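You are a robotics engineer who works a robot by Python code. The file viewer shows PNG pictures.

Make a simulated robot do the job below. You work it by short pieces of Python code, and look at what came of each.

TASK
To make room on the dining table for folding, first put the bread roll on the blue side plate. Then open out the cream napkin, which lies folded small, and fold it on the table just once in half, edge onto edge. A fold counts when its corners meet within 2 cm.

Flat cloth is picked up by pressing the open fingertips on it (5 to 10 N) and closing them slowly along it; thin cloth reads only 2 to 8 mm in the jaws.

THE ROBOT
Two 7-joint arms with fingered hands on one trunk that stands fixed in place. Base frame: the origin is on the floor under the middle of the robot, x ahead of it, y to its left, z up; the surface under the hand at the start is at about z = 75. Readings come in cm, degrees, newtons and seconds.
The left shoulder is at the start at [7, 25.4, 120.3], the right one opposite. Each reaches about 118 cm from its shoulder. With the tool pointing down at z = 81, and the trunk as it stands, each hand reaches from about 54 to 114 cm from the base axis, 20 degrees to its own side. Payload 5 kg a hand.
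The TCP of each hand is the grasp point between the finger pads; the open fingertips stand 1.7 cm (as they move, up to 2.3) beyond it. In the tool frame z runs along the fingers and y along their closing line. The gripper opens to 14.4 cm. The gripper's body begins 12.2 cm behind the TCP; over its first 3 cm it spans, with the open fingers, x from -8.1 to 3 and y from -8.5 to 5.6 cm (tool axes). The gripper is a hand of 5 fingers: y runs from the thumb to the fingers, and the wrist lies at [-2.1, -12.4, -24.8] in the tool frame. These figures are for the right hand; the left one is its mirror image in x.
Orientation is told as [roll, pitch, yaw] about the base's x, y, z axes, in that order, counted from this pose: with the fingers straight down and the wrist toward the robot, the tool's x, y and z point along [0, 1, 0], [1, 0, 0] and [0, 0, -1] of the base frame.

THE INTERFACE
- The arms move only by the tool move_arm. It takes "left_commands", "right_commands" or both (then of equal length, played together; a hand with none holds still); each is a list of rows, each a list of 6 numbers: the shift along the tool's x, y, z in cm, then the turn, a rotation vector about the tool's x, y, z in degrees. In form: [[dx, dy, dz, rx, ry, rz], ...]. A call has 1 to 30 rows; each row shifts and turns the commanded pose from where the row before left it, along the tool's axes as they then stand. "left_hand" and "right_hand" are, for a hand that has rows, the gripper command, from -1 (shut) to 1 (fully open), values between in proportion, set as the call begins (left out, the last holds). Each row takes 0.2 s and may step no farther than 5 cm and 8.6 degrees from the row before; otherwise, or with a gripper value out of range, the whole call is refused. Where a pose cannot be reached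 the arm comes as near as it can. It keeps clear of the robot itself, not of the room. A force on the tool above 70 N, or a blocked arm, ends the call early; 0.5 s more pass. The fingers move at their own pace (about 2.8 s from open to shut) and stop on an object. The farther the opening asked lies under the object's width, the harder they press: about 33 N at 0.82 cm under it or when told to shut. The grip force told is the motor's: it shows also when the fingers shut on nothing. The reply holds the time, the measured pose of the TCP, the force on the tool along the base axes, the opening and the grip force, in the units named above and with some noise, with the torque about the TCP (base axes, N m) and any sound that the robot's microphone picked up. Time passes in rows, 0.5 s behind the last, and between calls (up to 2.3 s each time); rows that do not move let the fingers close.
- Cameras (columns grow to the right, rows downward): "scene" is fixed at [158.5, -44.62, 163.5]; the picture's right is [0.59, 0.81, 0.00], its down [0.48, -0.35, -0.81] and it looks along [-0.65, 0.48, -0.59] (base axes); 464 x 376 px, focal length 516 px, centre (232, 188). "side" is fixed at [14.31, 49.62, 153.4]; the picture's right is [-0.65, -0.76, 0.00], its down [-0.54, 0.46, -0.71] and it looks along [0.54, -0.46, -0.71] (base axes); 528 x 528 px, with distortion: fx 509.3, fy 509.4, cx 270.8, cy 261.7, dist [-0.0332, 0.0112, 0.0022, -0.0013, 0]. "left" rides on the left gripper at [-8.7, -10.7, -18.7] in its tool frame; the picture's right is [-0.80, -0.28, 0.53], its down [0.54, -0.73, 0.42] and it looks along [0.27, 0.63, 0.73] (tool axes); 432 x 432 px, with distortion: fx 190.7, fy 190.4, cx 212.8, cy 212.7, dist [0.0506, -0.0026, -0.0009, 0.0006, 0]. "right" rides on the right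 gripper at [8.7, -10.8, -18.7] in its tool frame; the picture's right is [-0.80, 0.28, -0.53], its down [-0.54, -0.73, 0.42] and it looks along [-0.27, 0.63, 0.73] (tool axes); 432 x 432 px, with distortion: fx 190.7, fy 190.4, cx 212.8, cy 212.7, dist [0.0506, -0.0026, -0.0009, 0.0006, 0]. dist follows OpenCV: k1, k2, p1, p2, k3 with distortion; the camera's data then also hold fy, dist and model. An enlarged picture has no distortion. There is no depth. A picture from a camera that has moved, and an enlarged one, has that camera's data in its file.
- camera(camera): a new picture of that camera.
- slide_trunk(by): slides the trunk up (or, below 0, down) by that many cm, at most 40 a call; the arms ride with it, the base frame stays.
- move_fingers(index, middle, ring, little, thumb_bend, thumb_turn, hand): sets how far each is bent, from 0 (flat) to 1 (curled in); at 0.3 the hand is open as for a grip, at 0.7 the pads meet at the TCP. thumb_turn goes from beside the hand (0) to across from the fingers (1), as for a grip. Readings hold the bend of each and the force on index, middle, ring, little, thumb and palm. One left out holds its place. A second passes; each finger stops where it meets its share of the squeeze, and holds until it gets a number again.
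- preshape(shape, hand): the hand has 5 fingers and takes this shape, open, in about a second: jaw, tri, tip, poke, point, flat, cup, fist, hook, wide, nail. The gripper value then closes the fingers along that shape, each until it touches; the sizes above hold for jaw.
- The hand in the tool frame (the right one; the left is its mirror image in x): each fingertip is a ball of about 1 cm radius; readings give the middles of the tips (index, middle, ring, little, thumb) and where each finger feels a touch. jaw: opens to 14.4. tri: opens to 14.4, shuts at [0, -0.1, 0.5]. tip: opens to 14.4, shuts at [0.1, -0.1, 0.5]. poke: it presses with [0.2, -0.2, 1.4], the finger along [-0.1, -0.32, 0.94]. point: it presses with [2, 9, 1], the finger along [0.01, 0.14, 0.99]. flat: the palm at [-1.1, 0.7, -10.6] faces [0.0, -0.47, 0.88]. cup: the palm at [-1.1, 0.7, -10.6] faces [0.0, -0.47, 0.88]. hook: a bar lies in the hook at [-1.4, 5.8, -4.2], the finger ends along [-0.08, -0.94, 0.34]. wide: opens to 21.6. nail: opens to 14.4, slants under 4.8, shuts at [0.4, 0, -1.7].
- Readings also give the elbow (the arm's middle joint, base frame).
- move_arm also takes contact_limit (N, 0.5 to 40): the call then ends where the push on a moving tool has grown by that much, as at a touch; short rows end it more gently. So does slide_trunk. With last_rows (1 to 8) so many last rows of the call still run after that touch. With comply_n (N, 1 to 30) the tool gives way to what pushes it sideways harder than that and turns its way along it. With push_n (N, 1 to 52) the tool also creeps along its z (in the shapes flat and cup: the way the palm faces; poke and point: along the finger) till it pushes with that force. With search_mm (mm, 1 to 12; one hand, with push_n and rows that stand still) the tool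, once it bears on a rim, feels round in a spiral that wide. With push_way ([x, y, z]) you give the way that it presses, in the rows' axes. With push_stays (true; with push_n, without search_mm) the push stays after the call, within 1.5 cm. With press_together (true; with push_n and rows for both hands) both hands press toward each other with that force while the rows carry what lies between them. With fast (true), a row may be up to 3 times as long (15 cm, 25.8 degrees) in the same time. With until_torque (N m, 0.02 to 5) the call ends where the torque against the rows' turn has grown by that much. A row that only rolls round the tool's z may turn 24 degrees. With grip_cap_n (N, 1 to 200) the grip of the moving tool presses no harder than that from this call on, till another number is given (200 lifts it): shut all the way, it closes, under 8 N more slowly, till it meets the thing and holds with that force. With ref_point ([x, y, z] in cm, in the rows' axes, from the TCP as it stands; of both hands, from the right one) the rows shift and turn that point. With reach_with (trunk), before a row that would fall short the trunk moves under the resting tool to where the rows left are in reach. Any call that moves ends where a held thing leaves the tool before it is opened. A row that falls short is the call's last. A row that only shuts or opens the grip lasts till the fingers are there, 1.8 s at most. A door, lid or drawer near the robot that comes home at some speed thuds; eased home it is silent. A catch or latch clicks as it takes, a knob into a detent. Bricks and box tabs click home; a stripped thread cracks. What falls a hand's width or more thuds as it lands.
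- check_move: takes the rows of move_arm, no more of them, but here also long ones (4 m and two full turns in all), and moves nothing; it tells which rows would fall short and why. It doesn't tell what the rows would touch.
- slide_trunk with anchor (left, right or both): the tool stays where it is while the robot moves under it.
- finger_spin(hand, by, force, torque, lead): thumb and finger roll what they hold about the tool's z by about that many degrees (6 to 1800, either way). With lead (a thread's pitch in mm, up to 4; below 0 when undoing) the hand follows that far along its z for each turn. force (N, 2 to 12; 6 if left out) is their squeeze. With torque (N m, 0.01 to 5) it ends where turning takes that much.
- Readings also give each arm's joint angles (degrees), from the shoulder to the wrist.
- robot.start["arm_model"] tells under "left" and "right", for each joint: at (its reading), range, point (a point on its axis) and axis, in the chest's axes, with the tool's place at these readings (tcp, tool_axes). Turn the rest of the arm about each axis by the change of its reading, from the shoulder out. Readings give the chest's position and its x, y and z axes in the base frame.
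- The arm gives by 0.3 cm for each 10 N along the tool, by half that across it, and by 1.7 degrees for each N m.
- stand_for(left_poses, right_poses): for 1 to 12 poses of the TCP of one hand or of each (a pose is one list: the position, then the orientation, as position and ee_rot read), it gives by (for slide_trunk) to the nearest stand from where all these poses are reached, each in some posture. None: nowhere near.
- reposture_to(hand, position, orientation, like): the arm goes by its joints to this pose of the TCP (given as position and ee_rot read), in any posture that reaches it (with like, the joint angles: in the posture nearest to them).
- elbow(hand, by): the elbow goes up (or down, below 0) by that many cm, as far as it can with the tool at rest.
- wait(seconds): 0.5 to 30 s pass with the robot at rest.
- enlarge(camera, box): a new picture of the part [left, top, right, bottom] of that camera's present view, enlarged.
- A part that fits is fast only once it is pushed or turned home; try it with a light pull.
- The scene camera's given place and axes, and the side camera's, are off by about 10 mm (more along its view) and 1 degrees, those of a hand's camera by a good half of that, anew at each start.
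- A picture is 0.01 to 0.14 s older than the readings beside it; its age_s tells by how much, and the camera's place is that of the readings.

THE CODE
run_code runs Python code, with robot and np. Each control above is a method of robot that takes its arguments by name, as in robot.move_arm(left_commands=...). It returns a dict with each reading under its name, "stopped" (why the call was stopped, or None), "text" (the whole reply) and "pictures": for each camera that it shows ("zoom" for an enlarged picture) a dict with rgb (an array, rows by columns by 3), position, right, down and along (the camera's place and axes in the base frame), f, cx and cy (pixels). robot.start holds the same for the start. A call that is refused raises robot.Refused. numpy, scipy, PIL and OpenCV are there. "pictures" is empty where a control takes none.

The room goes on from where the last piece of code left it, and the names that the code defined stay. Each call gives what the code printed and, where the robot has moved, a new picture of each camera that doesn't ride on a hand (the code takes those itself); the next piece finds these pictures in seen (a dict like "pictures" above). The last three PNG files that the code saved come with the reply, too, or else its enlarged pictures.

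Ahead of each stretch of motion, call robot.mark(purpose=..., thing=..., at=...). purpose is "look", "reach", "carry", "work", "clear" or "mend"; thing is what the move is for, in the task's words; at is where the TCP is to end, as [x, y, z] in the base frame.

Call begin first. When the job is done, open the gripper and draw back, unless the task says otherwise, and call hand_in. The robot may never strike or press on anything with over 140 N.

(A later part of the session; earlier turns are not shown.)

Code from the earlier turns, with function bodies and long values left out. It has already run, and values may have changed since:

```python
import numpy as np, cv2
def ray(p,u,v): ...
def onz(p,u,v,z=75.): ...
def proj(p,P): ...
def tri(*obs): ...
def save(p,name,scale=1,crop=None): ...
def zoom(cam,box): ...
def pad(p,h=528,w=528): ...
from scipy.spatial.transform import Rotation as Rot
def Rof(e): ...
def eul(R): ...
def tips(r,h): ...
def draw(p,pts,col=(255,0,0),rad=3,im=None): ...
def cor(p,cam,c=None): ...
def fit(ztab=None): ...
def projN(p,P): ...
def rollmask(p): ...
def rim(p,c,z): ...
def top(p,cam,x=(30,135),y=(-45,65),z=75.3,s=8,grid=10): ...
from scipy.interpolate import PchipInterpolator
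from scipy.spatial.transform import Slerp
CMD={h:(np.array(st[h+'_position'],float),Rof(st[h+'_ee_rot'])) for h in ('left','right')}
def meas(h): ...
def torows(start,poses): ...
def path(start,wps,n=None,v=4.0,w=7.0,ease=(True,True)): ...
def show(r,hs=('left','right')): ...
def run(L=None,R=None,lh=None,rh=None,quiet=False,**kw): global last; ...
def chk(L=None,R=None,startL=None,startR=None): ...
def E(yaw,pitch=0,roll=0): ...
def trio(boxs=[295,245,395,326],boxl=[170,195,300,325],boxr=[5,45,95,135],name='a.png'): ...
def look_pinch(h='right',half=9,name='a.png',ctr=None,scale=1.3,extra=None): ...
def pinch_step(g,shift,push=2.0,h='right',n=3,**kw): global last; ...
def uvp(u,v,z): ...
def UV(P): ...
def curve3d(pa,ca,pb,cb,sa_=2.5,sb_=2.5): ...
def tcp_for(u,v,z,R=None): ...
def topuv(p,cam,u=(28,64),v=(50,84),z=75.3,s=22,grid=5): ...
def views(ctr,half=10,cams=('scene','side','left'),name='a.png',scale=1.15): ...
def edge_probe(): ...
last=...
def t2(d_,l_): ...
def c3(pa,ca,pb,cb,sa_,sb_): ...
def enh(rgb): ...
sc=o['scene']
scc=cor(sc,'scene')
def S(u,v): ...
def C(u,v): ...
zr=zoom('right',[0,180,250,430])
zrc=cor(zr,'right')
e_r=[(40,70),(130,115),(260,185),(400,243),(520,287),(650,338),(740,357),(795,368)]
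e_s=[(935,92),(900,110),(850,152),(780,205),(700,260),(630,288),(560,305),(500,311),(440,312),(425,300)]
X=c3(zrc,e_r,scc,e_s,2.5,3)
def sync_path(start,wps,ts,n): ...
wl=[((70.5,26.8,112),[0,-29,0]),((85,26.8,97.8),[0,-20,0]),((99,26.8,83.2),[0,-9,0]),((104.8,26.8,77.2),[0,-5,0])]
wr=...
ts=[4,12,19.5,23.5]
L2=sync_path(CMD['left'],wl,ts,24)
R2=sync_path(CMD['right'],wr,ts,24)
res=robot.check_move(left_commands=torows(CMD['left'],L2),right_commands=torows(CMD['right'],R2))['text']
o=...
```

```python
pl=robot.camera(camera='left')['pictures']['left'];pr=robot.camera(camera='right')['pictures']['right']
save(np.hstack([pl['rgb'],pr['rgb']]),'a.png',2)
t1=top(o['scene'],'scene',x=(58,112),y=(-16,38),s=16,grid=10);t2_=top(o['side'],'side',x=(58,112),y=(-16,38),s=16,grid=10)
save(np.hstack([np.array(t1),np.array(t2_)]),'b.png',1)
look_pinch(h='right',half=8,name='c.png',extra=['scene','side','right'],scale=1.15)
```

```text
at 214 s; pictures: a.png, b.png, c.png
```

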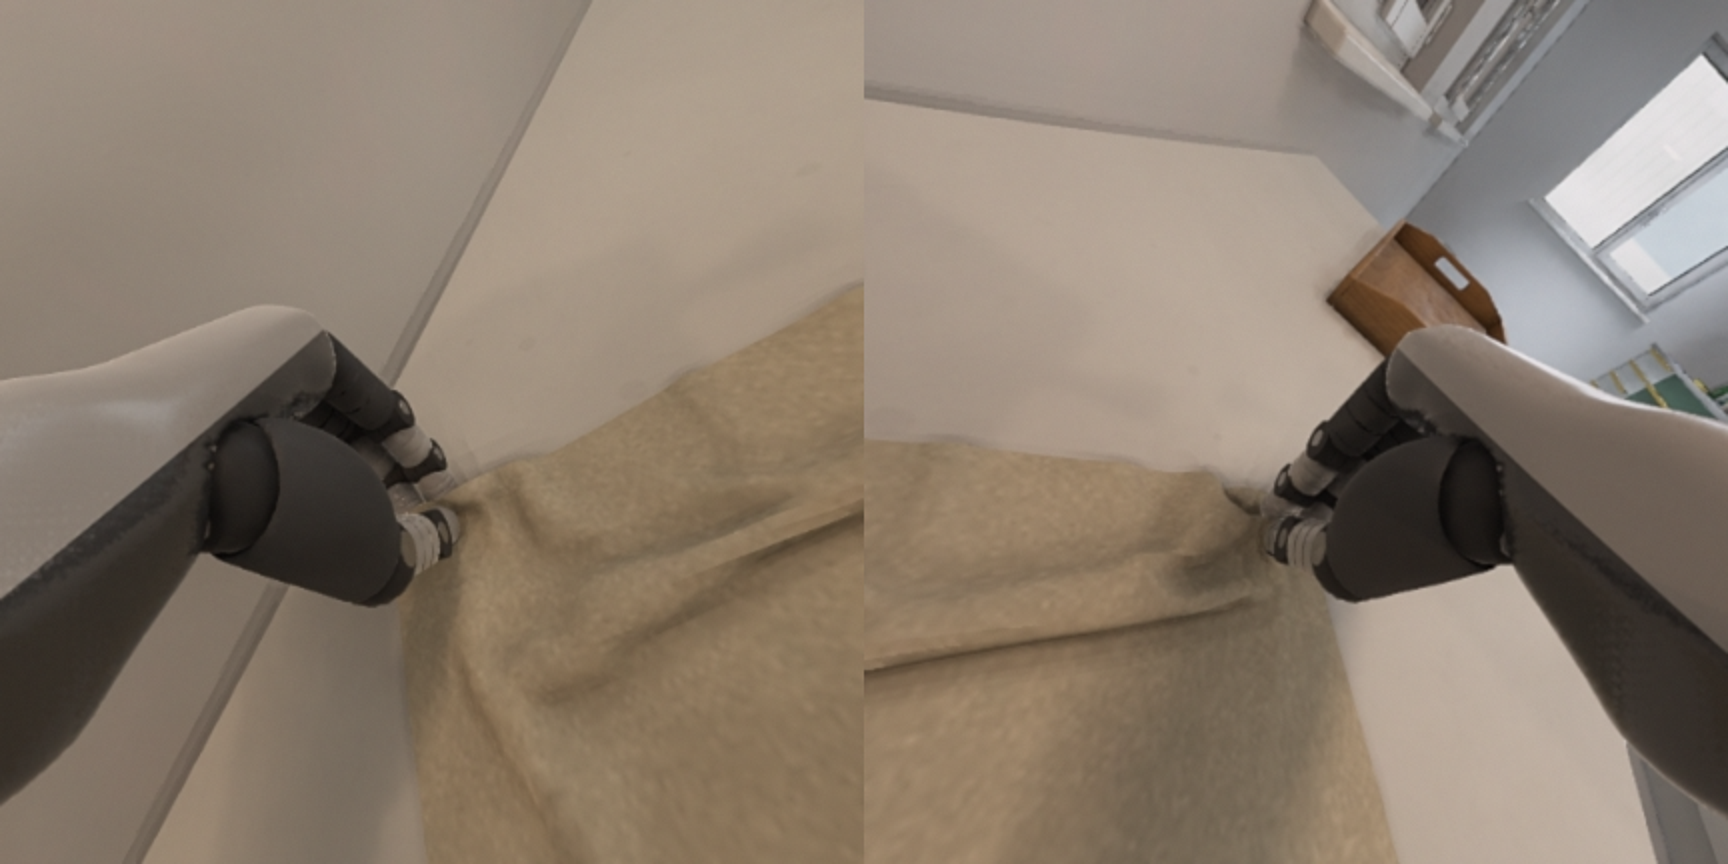

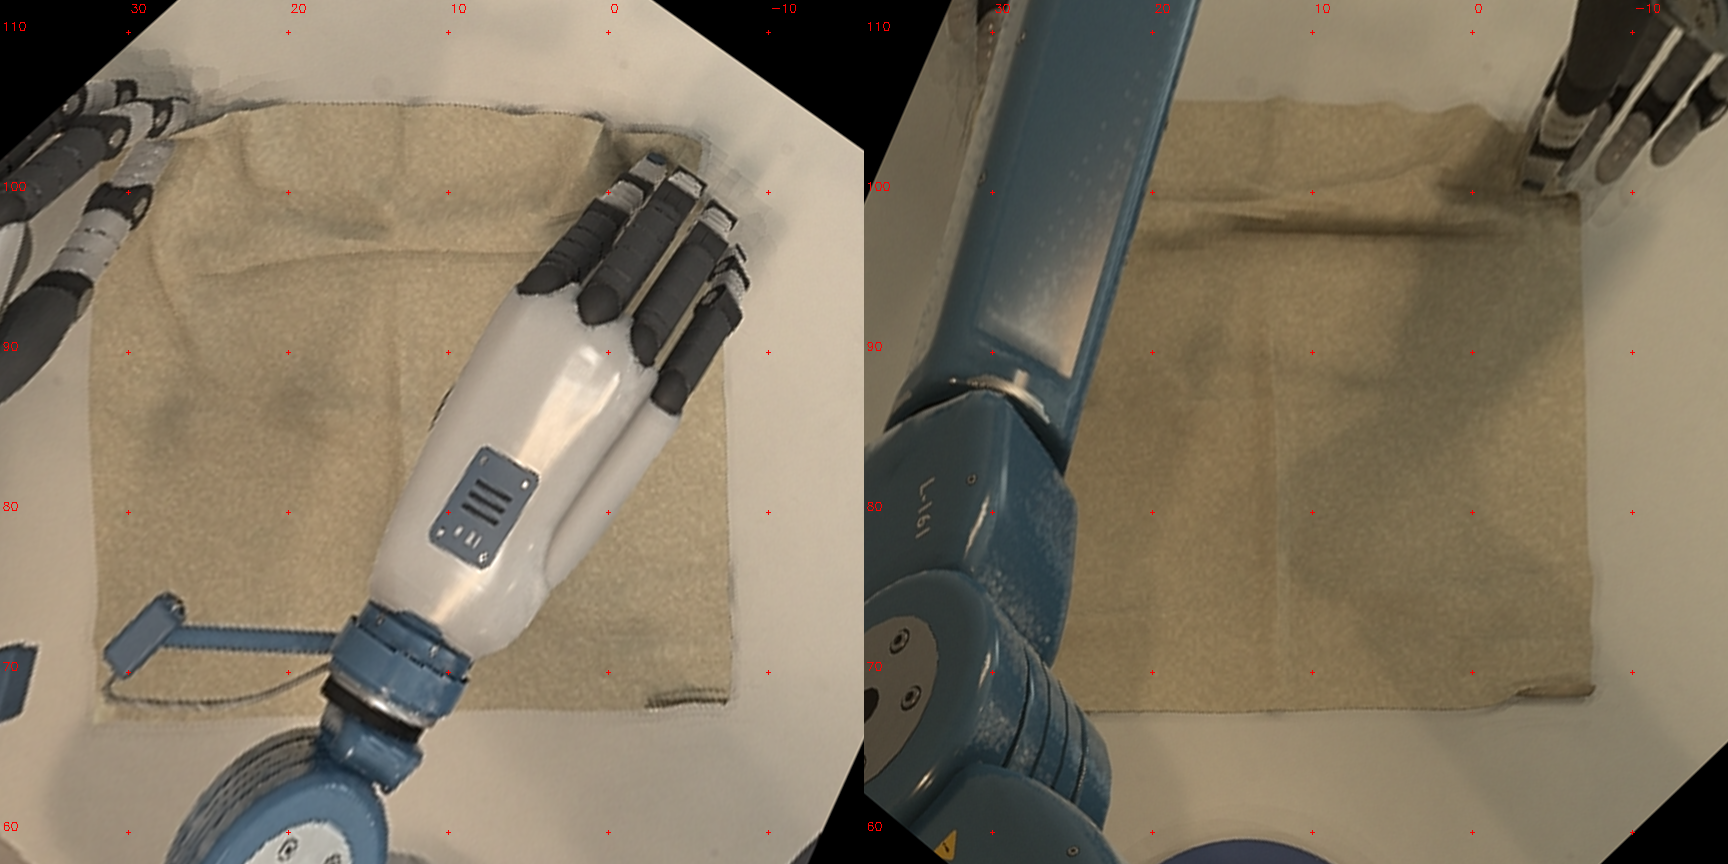

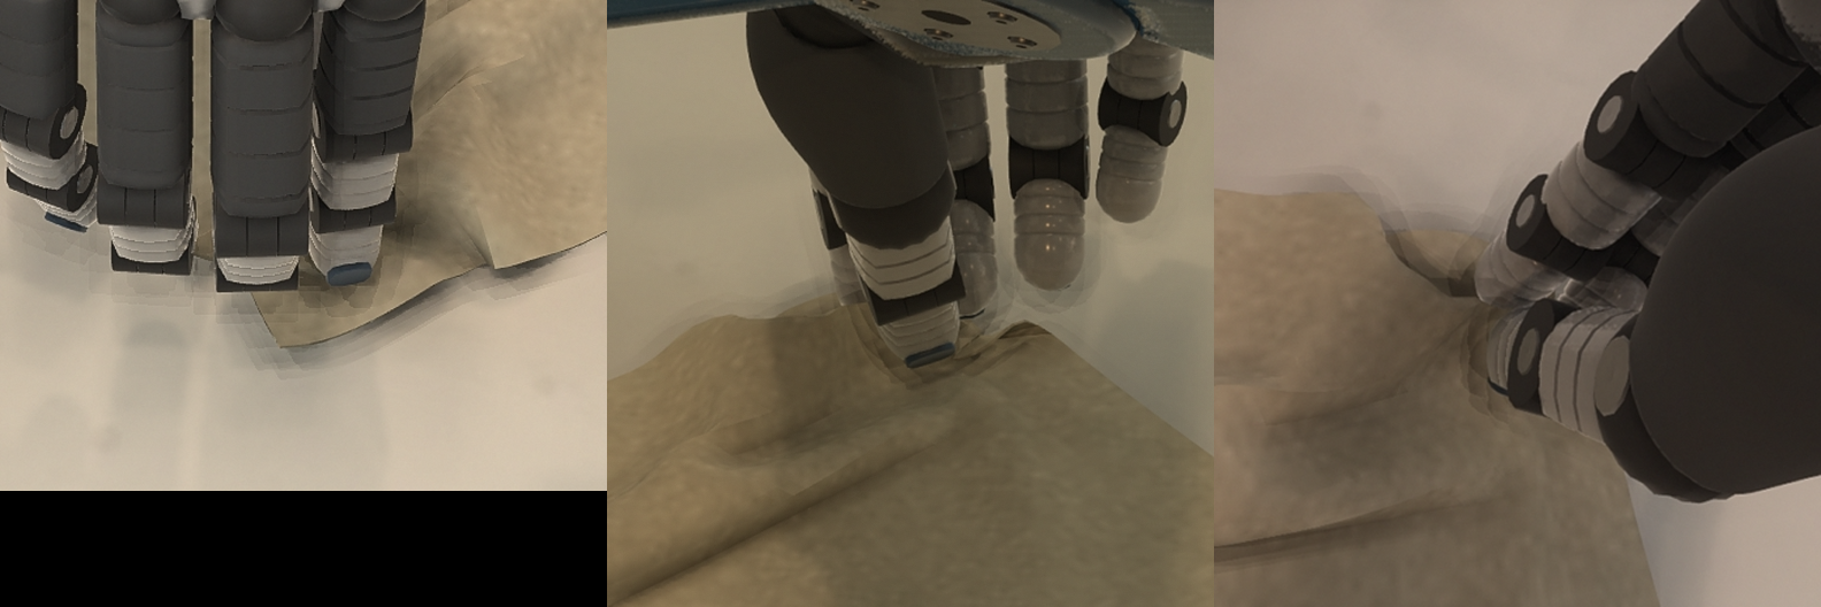

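```python
cl,cr=CMD['left'],CMD['right']
ty=cr[1][:,1].copy();ty[2]=0
Rr=[(cr[0]+ty*0.4*(i+1)+np.array([0,0,0.03*(i+1)]),cr[1]) for i in range(4)]
Ll=[(cl[0]+np.array([0.15*(i+1),0,0]),cl[1]) for i in range(4)]
Rr+=path(Rr[-1],[(Rr[-1][0]+np.array([0,0,2.5]),None),((99.5,-4.5,86),[0,-6,-22])],n=7)
Ll+=path(Ll[-1],[(Ll[-1][0]+np.array([0,0,2.5]),None),((101.5,27,86),[0,-4,0])],n=7)
res=robot.check_move(left_commands=torows(cl,Ll),right_commands=torows(cr,Rr))['text'];print(res)
if res.startswith('every row'):
    robot.mark(purpose="clear",thing="napkin (lies open)",at=[101.5,27,86])
    run(L=Ll,R=Rr,lh=-0.45,rh=-0.45)
    look_pinch(h='right',half=8,ctr=(103,-4,76),name='a.png',extra=['scene','side','right'],scale=1.15)
    look_pinch(h='left',half=8,ctr=(104,28,76),name='b.png',extra=['scene','side','left'],scale=1.15)
```

```text
every row is in reach
left fingertips at the last pose, as now bent (base frame): [[102.6, 26.1, 85.7], [102.6, 28.5, 85.7], [102.3, 30.8, 86.1], [102.4, 32.9, 87.8], [100.7, 26.9, 85.8]]
right fingertips at the last pose, as now bent (base frame): [[100.4, -3.7, 85.4], [99.3, -5.9, 85.5], [98.3, -8.1, 85.9], [97.6, -10.2, 87.7], [98.5, -4.2, 85.4]]
t 219.6 stopped None
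  left [101.57, 26.91, 86.24] [0.0, -4.1, 0.2] F [0.0, 0.7, 0.2] open 3.84 grip 0.1 ff [0.1, 0.0, 0.1, 0.1, 0.1, 0.0]
  right [99.58, -4.44, 85.87] [0.0, -6.2, -21.9] F [-0.4, -0.7, -0.2] open 3.89 grip 0.0 ff [0.0, 0.0, 0.0, 0.1, 0.0, 0.0]
  > left joints allow a turn about the tool's z of: [60.0, -80.0]
  > right joints allow a turn about the tool's z of: [40.0, -90.0]
at 220 s; pictures: scene, side, a.png, b.png
```

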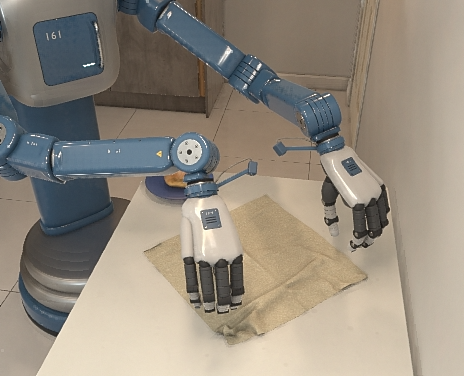

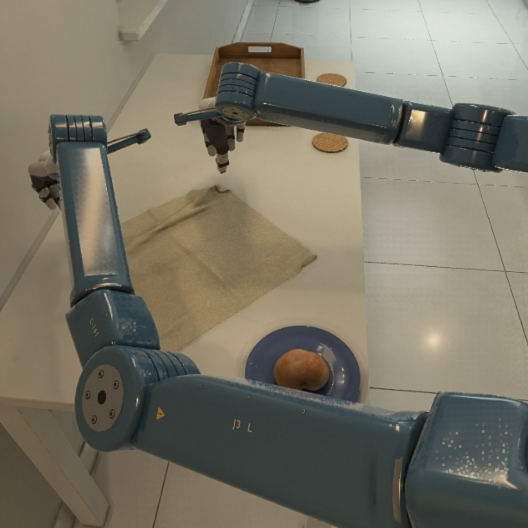

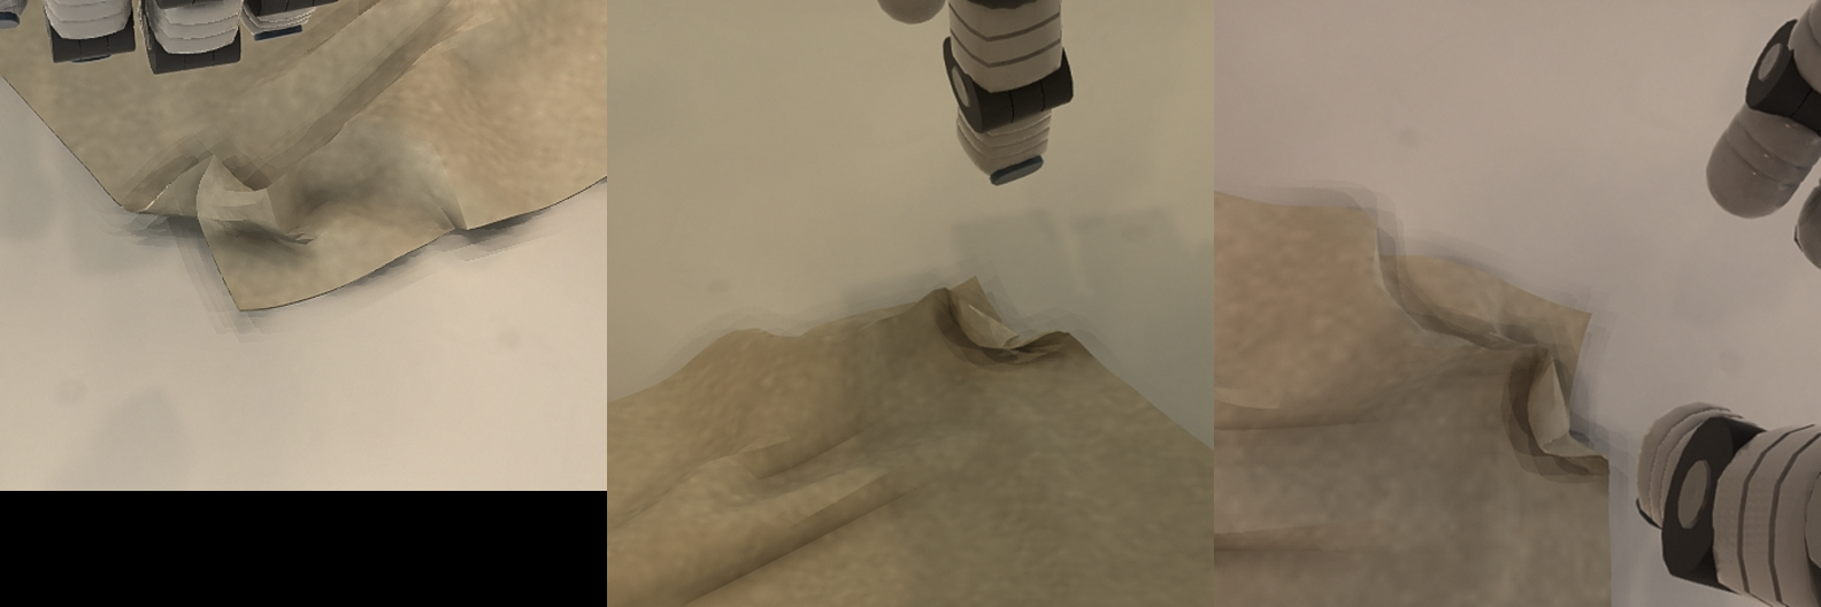

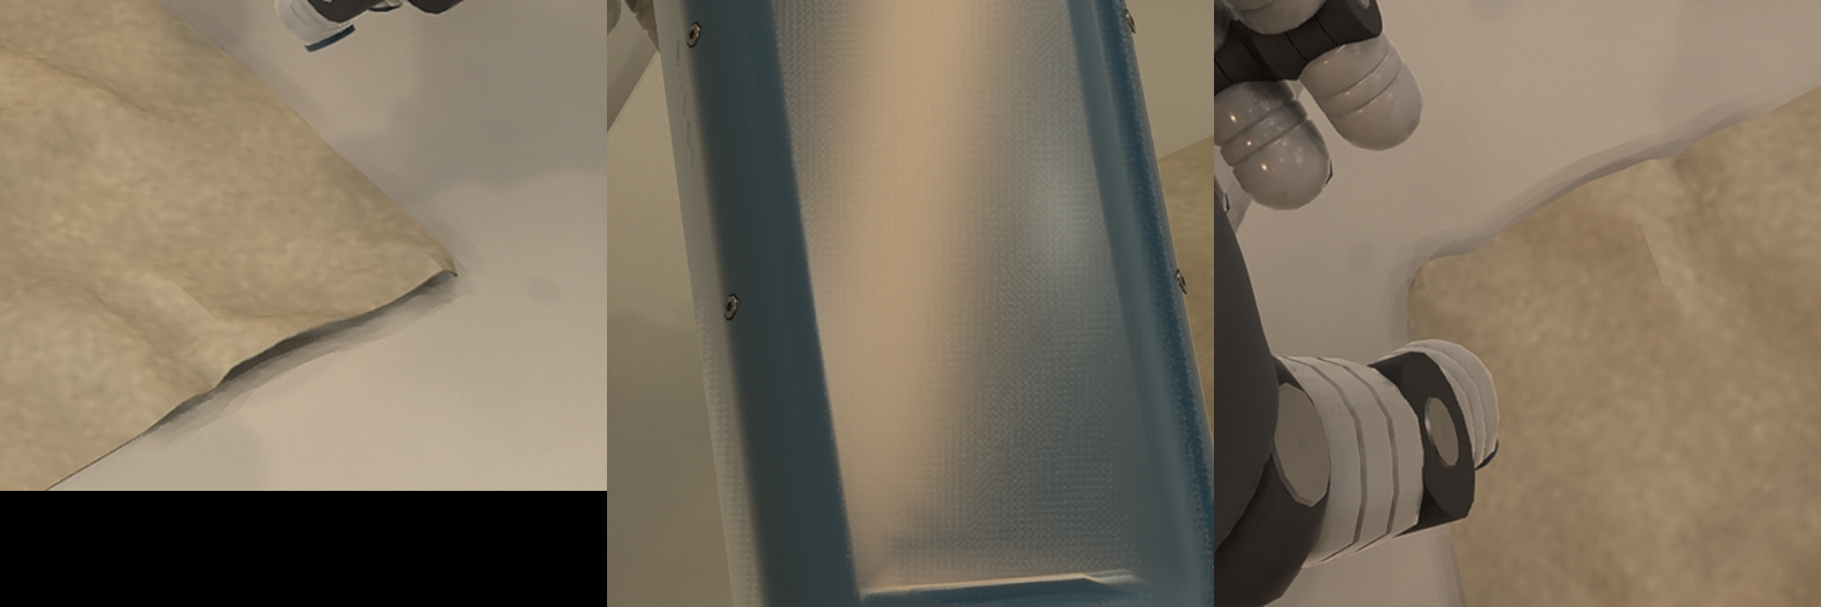

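```python
oR=look_pinch(h='right',half=6,ctr=(102,-4,76),name='a.png',extra=['scene','side','right'],scale=1.25)
oL=look_pinch(h='left',half=6,ctr=(105,29,76),name='b.png',extra=['scene','left'],scale=1.5)
o4=look_pinch(h='left',half=6,ctr=(69,-5,76),name='c.png',extra=['scene','side'],scale=1.5)
```

```text
at 220 s; pictures: a.png, b.png, c.png
```

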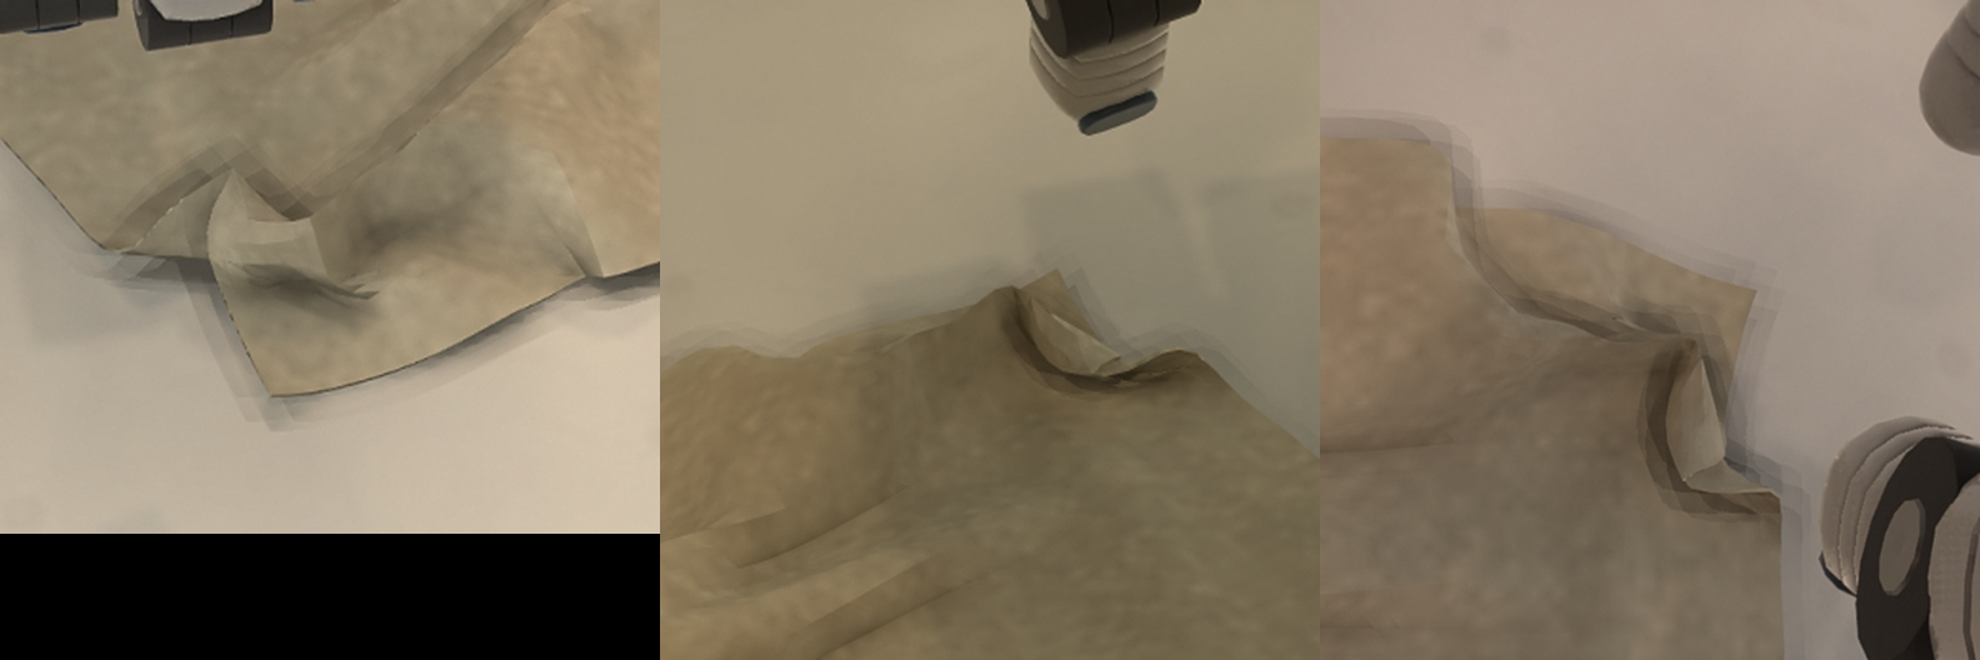

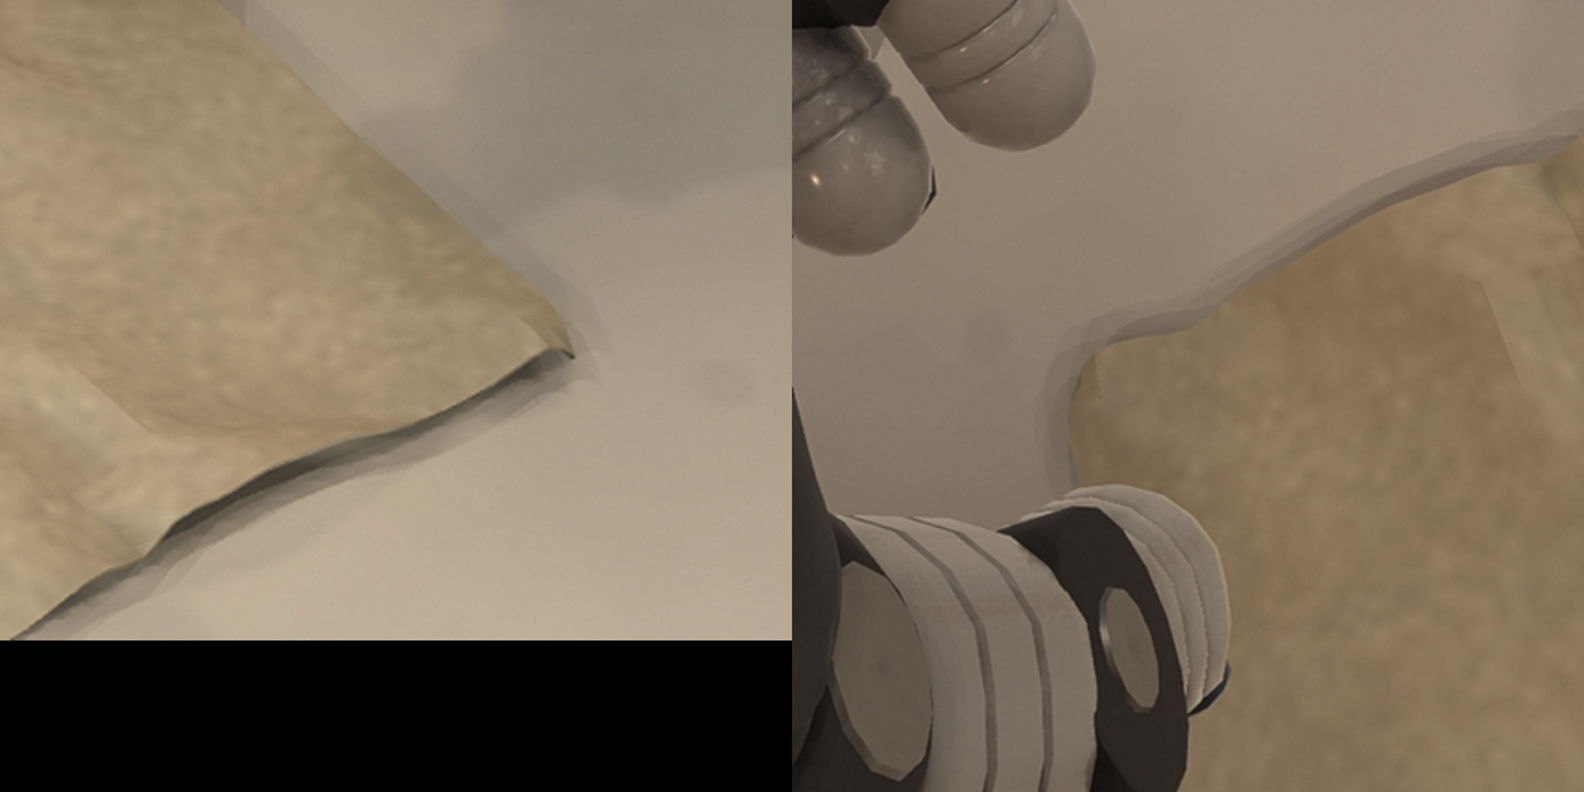

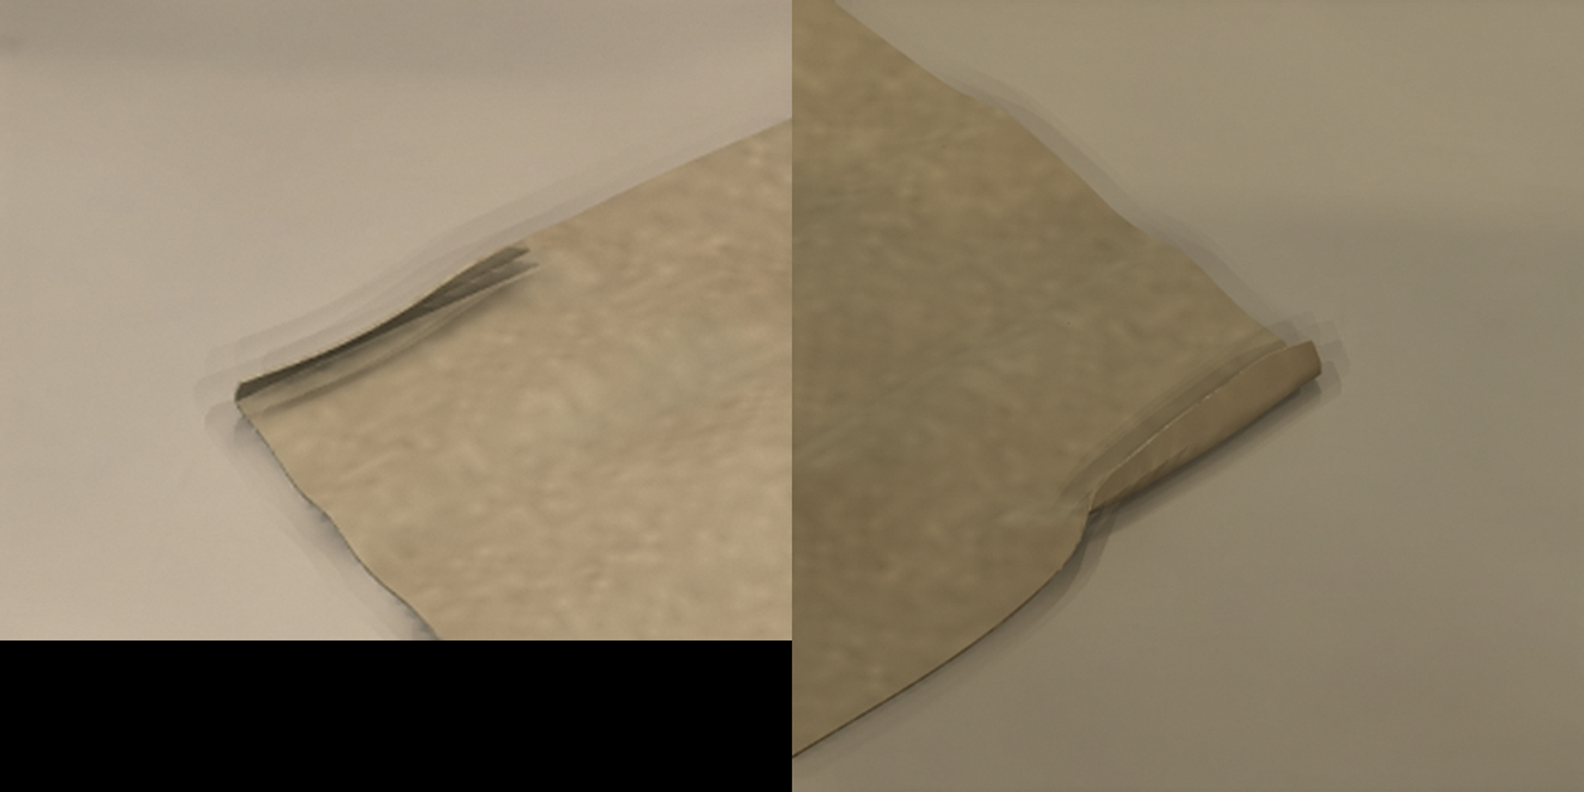

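```python
def ob(o,cam,k,scale,u,v):
    # pixel of composite picture (panel k) -> observation
    W=o[cam]['rgb'].shape[1];f=W/528/scale
    return (cor(o[cam],cam),(u-k*528*scale)*f,v*f)
A=lambda u,v:ob(oR,'scene',0,1.25,u,v);B=lambda u,v:ob(oR,'side',1,1.25,u,v);Cc=lambda u,v:ob(oR,'right',2,1.25,u,v)
print('L1 tip',tri(A(272,395),B(1057,269),Cc(1756,291)))
print('apex',tri(A(234,168),B(1015,287),Cc(1695,340)))
print('side kink',tri(A(105,247),B(1198,355),Cc(1778,492)))
print('far kink',tri(A(598,276),B(735,346),Cc(1445,150)))
print('L2 near-tip',tri(ob(oL,'scene',0,1.5,552,349),ob(oL,'left',1,1.5,1095,352)))
print('L2 tip on z',[np.round(onz(*ob(oL,'scene',0,1.5,575,356),z),2) for z in (75.3,75.6)])
print('L2 edge',tri(ob(oL,'scene',0,1.5,178,520),ob(oL,'left',1,1.5,1490,166)))
print('L4 tip',tri(ob(o4,'scene',0,1.5,241,383),ob(o4,'side',1,1.5,1312,341)))
print('L4 base',tri(ob(o4,'scene',0,1.5,237,402),ob(o4,'side',1,1.5,1321,372)))
e1=[(241,383),(300,361),(370,327),(430,292),(480,264),(520,245),(570,221),(700,158)]
e2=[(1312,341),(1260,358),(1200,396),(1140,445),(1092,497),(1080,540),(1060,572),(980,640),(850,725)]
pa=cor(o4['scene'],'scene');pb=cor(o4['side'],'side')
print(np.round(c3(pa,e1,pb,[(u-792,v) for u,v in e2],792/464,1.5),2))
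sc=zoom('scene',[130,170,390,380]);
t1=top(sc,'scene',x=(58,112),y=(-16,38),s=16,grid=10);save(t1,'a.png',1.3)
```

```text
L1 tip (array([103.33,  -6.34,  75.56]), [0.11, 0.01, 0.12])
apex (array([100.89,  -4.33,  77.73]), [0.82, 0.41, 0.47])
side kink (array([99.3 , -6.78, 75.78]), [0.27, 0.16, 0.13])
far kink (array([104.9 ,  -0.14,  75.91]), [0.06, 0.17, 0.11])
L2 near-tip (array([106.67,  30.42,  75.81]), [0.13, 0.13])
L2 tip on z [array([106.67,  31.2 ,  75.3 ]), array([106.85,  30.94,  75.6 ])]
L2 edge (array([106.  ,  23.32,  76.  ]), [0.06, 0.06])
L4 tip (array([68.71, -7.46, 75.77]), [0.07, 0.07])
L4 base (array([68.5 , -7.49, 75.23]), [0.06, 0.06])
[[68.71 -7.46 75.77  0.07]
 [68.85 -6.6  75.89  0.01]
 [68.85 -5.4  75.95  0.02]
 [68.72 -4.28 75.99  0.02]
 [68.56 -3.32 75.95  0.02]
 [68.4  -2.51 75.8   0.01]
 [67.87 -1.38 75.33  0.  ]
 [67.65  1.13 75.21  0.04]]
Traceback (most recent call last):
  File "code99", line 19, in <module>
    sc=zoom('scene',[130,170,390,380]);
  File "code3", line 3, in zoom
    return robot.enlarge(camera=cam,box=[int(round(x)) for x in box])['pictures']['zoom']
           ~~~~~~~~~~~~~^^^^^^^^^^^^^^^^^^^^^^^^^^^^^^^^^^^^^^^^^^^^^
Refused: 380 is not a number from 0 to 376
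at 220 s; pictures: none, as the robot has not moved
```

```python
eS=[0,-1,-17]
robot.mark(purpose="reach",thing="napkin corner (smooth the crumple)",at=[99.15,-2.6,76.7])
CMD['right']=meas('right')
run(R=path(CMD['right'],[((99.3,-2.8,81),eS),((99.15,-2.6,78.0),eS)],n=6),rh=-0.167)
print(np.round(tips(last,'right'),2))
oR=look_pinch(h='right',half=7,ctr=(100.5,-3.5,76),name='a.png',extra=['scene','side','right'],scale=1.25)
```

```text
t 221.3 stopped None
  right [99.11, -2.56, 78.1] [-0.2, -1.1, -16.9] F [0.8, -0.4, 0.5] open 5.89 grip 0.1 ff [0.0, 0.0, 0.1, 0.0, 0.1, 0.0]
  > right joints allow a turn about the tool's z of: [30.0, -80.0]
[[103.21  -2.85  77.57]
 [102.57  -5.21  77.58]
 [101.79  -7.42  78.18]
 [101.38  -9.64  79.87]
 [ 95.25  -1.38  77.64]]
at 221 s; pictures: scene, side, a.png
```

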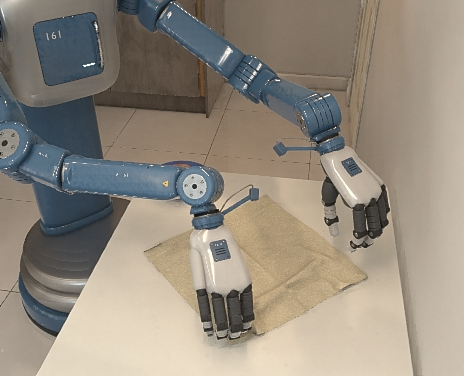

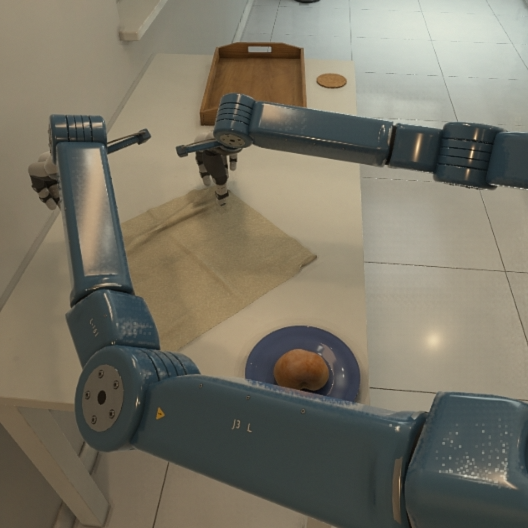

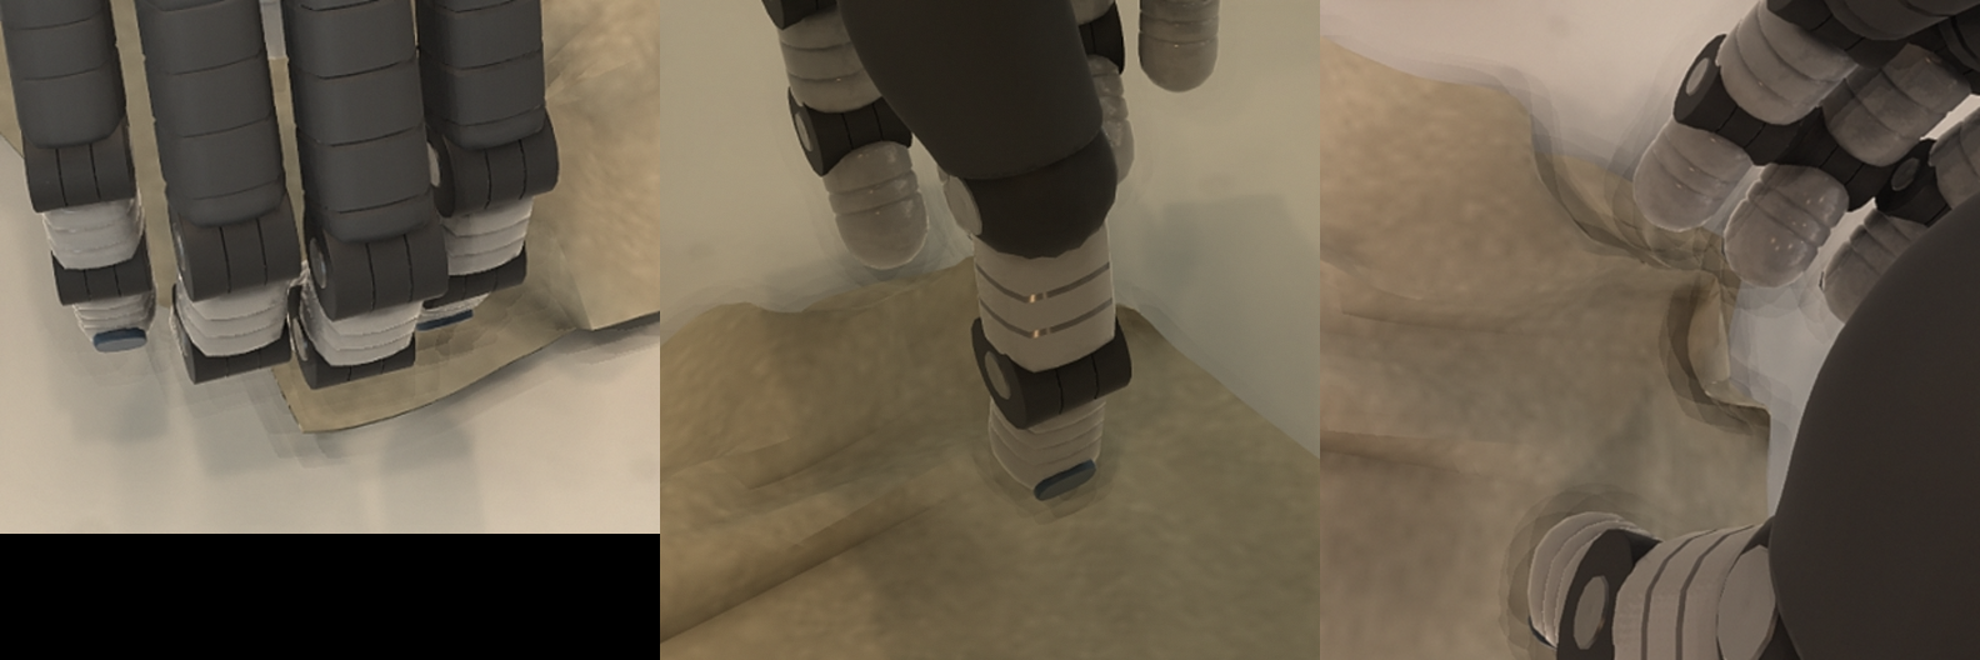

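```python
robot.mark(purpose="work",thing="napkin corner (smooth the crumple)",at=[101.3,-3.3,76.6])
last=robot.move_arm(right_commands=[[0,0,0.4,0,0,0]]*3+[[0,0,0.2,0,0,0]]*5,contact_limit=2);show(last,['right'])
print(np.round(tips(last,'right'),2))
if last['stopped']:
    last=robot.move_arm(right_commands=[[0,0.45,0,0,0,0]]*5,right_hand=0.46,push_n=4);show(last,['right'])
    print(np.round(tips(last,'right'),2))
CMD['right']=meas('right')
oR=look_pinch(h='right',half=8,ctr=(102,-3.5,76),name='a.png',extra=['scene','side','right'],scale=1.25)
```

```text
t 222.8 stopped stopped in row 5 (right hand): the force on the tool changed by as much as was asked; the commanded pose now lies on the row's line, as far along as the tool got
  right [99.07, -2.65, 76.81] [-0.1, -0.6, -16.8] F [0.5, 0.9, -0.3] open 5.94 grip 0.1 ff [0.1, 0.0, 0.0, 0.0, 0.0, 0.1]
  > right joints allow a turn about the tool's z of: [30.0, -70.0]
  > stopped in row 5 (right hand): the force on the tool changed by as much as was asked; the commanded pose now lies on the row's line, as far along as the tool got
[[103.17  -2.93  76.25]
 [102.53  -5.29  76.26]
 [101.76  -7.51  76.85]
 [101.36  -9.73  78.54]
 [ 95.2   -1.47  76.39]]
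t 224.3 stopped None
  right [101.42, -3.02, 76.66] [-0.1, -0.5, -16.7] F [-0.3, 1.0, 6.2] open 10.45 grip 5.4 ff [0.1, 0.0, 0.0, 0.1, 0.0, 0.0]
  > right joints allow a turn about the tool's z of: [20.0, -60.0]
[[107.22  -3.81  76.06]
 [107.03  -6.26  76.14]
 [105.95  -8.44  76.62]
 [105.43 -10.47  78.49]
 [ 95.85  -1.31  76.14]]
at 224 s; pictures: scene, side, a.png
```

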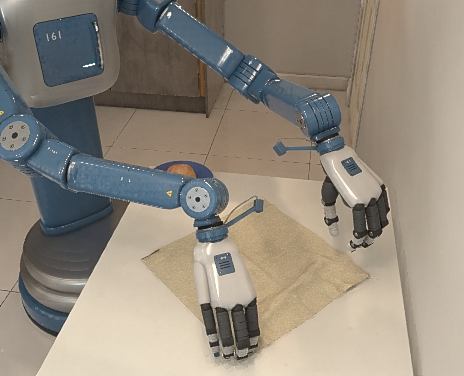

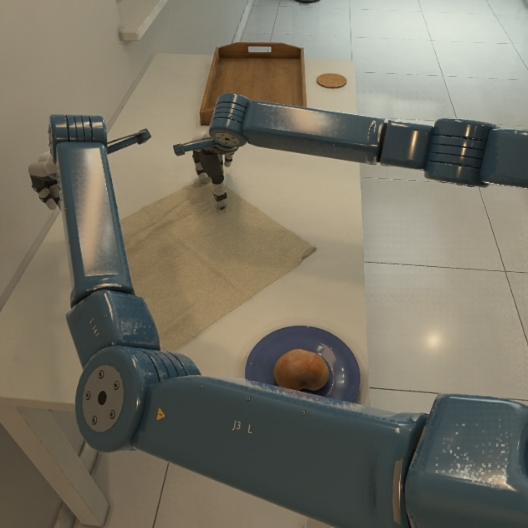

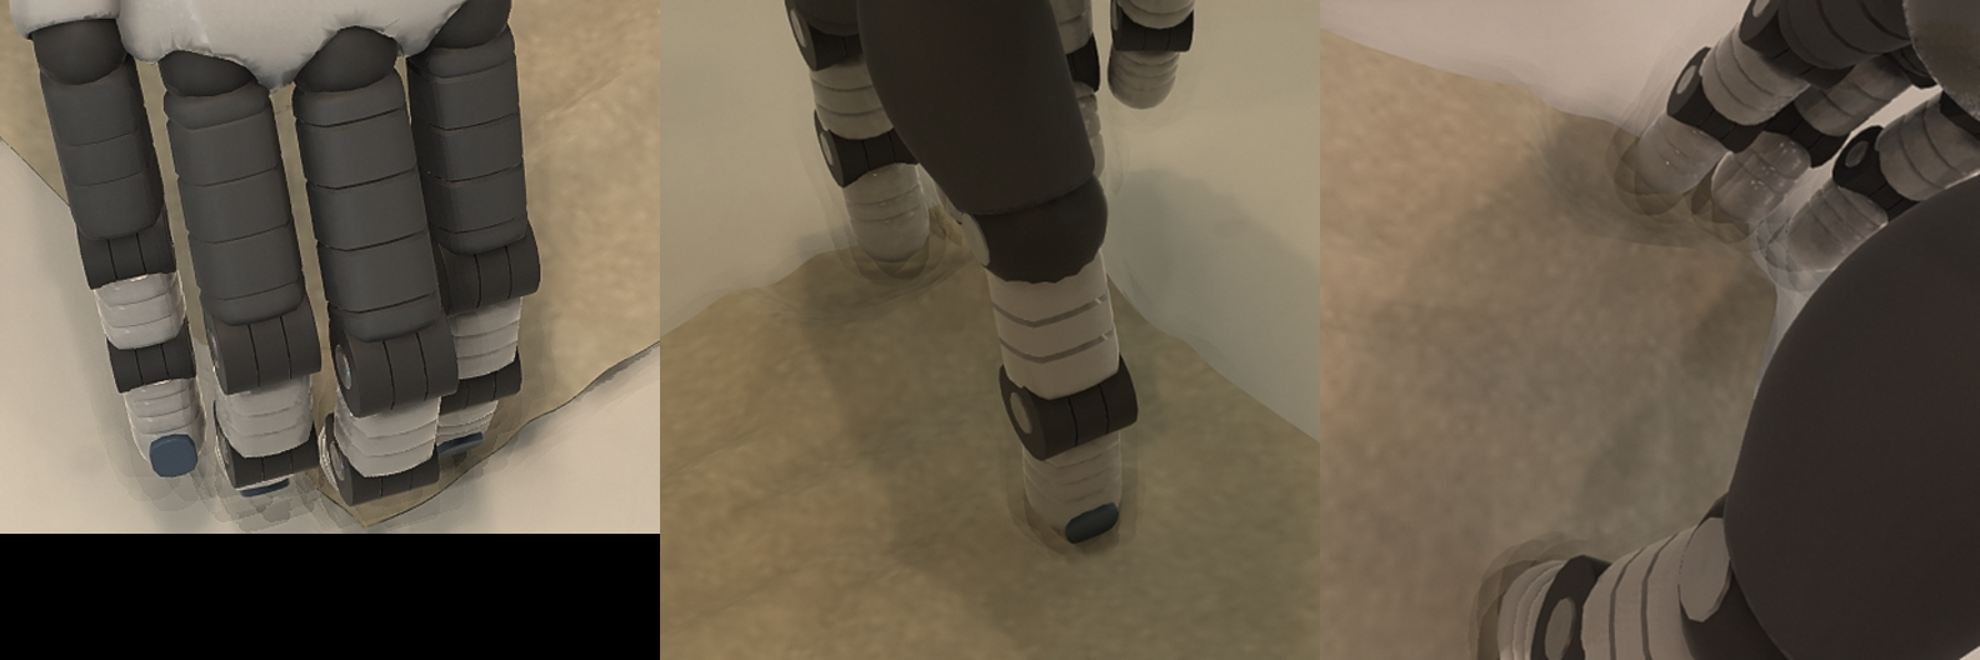

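```python
sc=zoom('scene',[130,165,390,376])
t1=top(sc,'scene',x=(60,114),y=(-16,38),s=16,grid=10);save(t1,'a.png',1.3)
o3=look_pinch(h='left',half=6,ctr=(68,29.5,76),name='b.png',extra=['scene','side'],scale=1.5)
o4=look_pinch(h='left',half=6,ctr=(70.5,-6,76),name='c.png',extra=['scene','side'],scale=1.5)
```

```text
at 225 s; pictures: a.png, b.png, c.png
```

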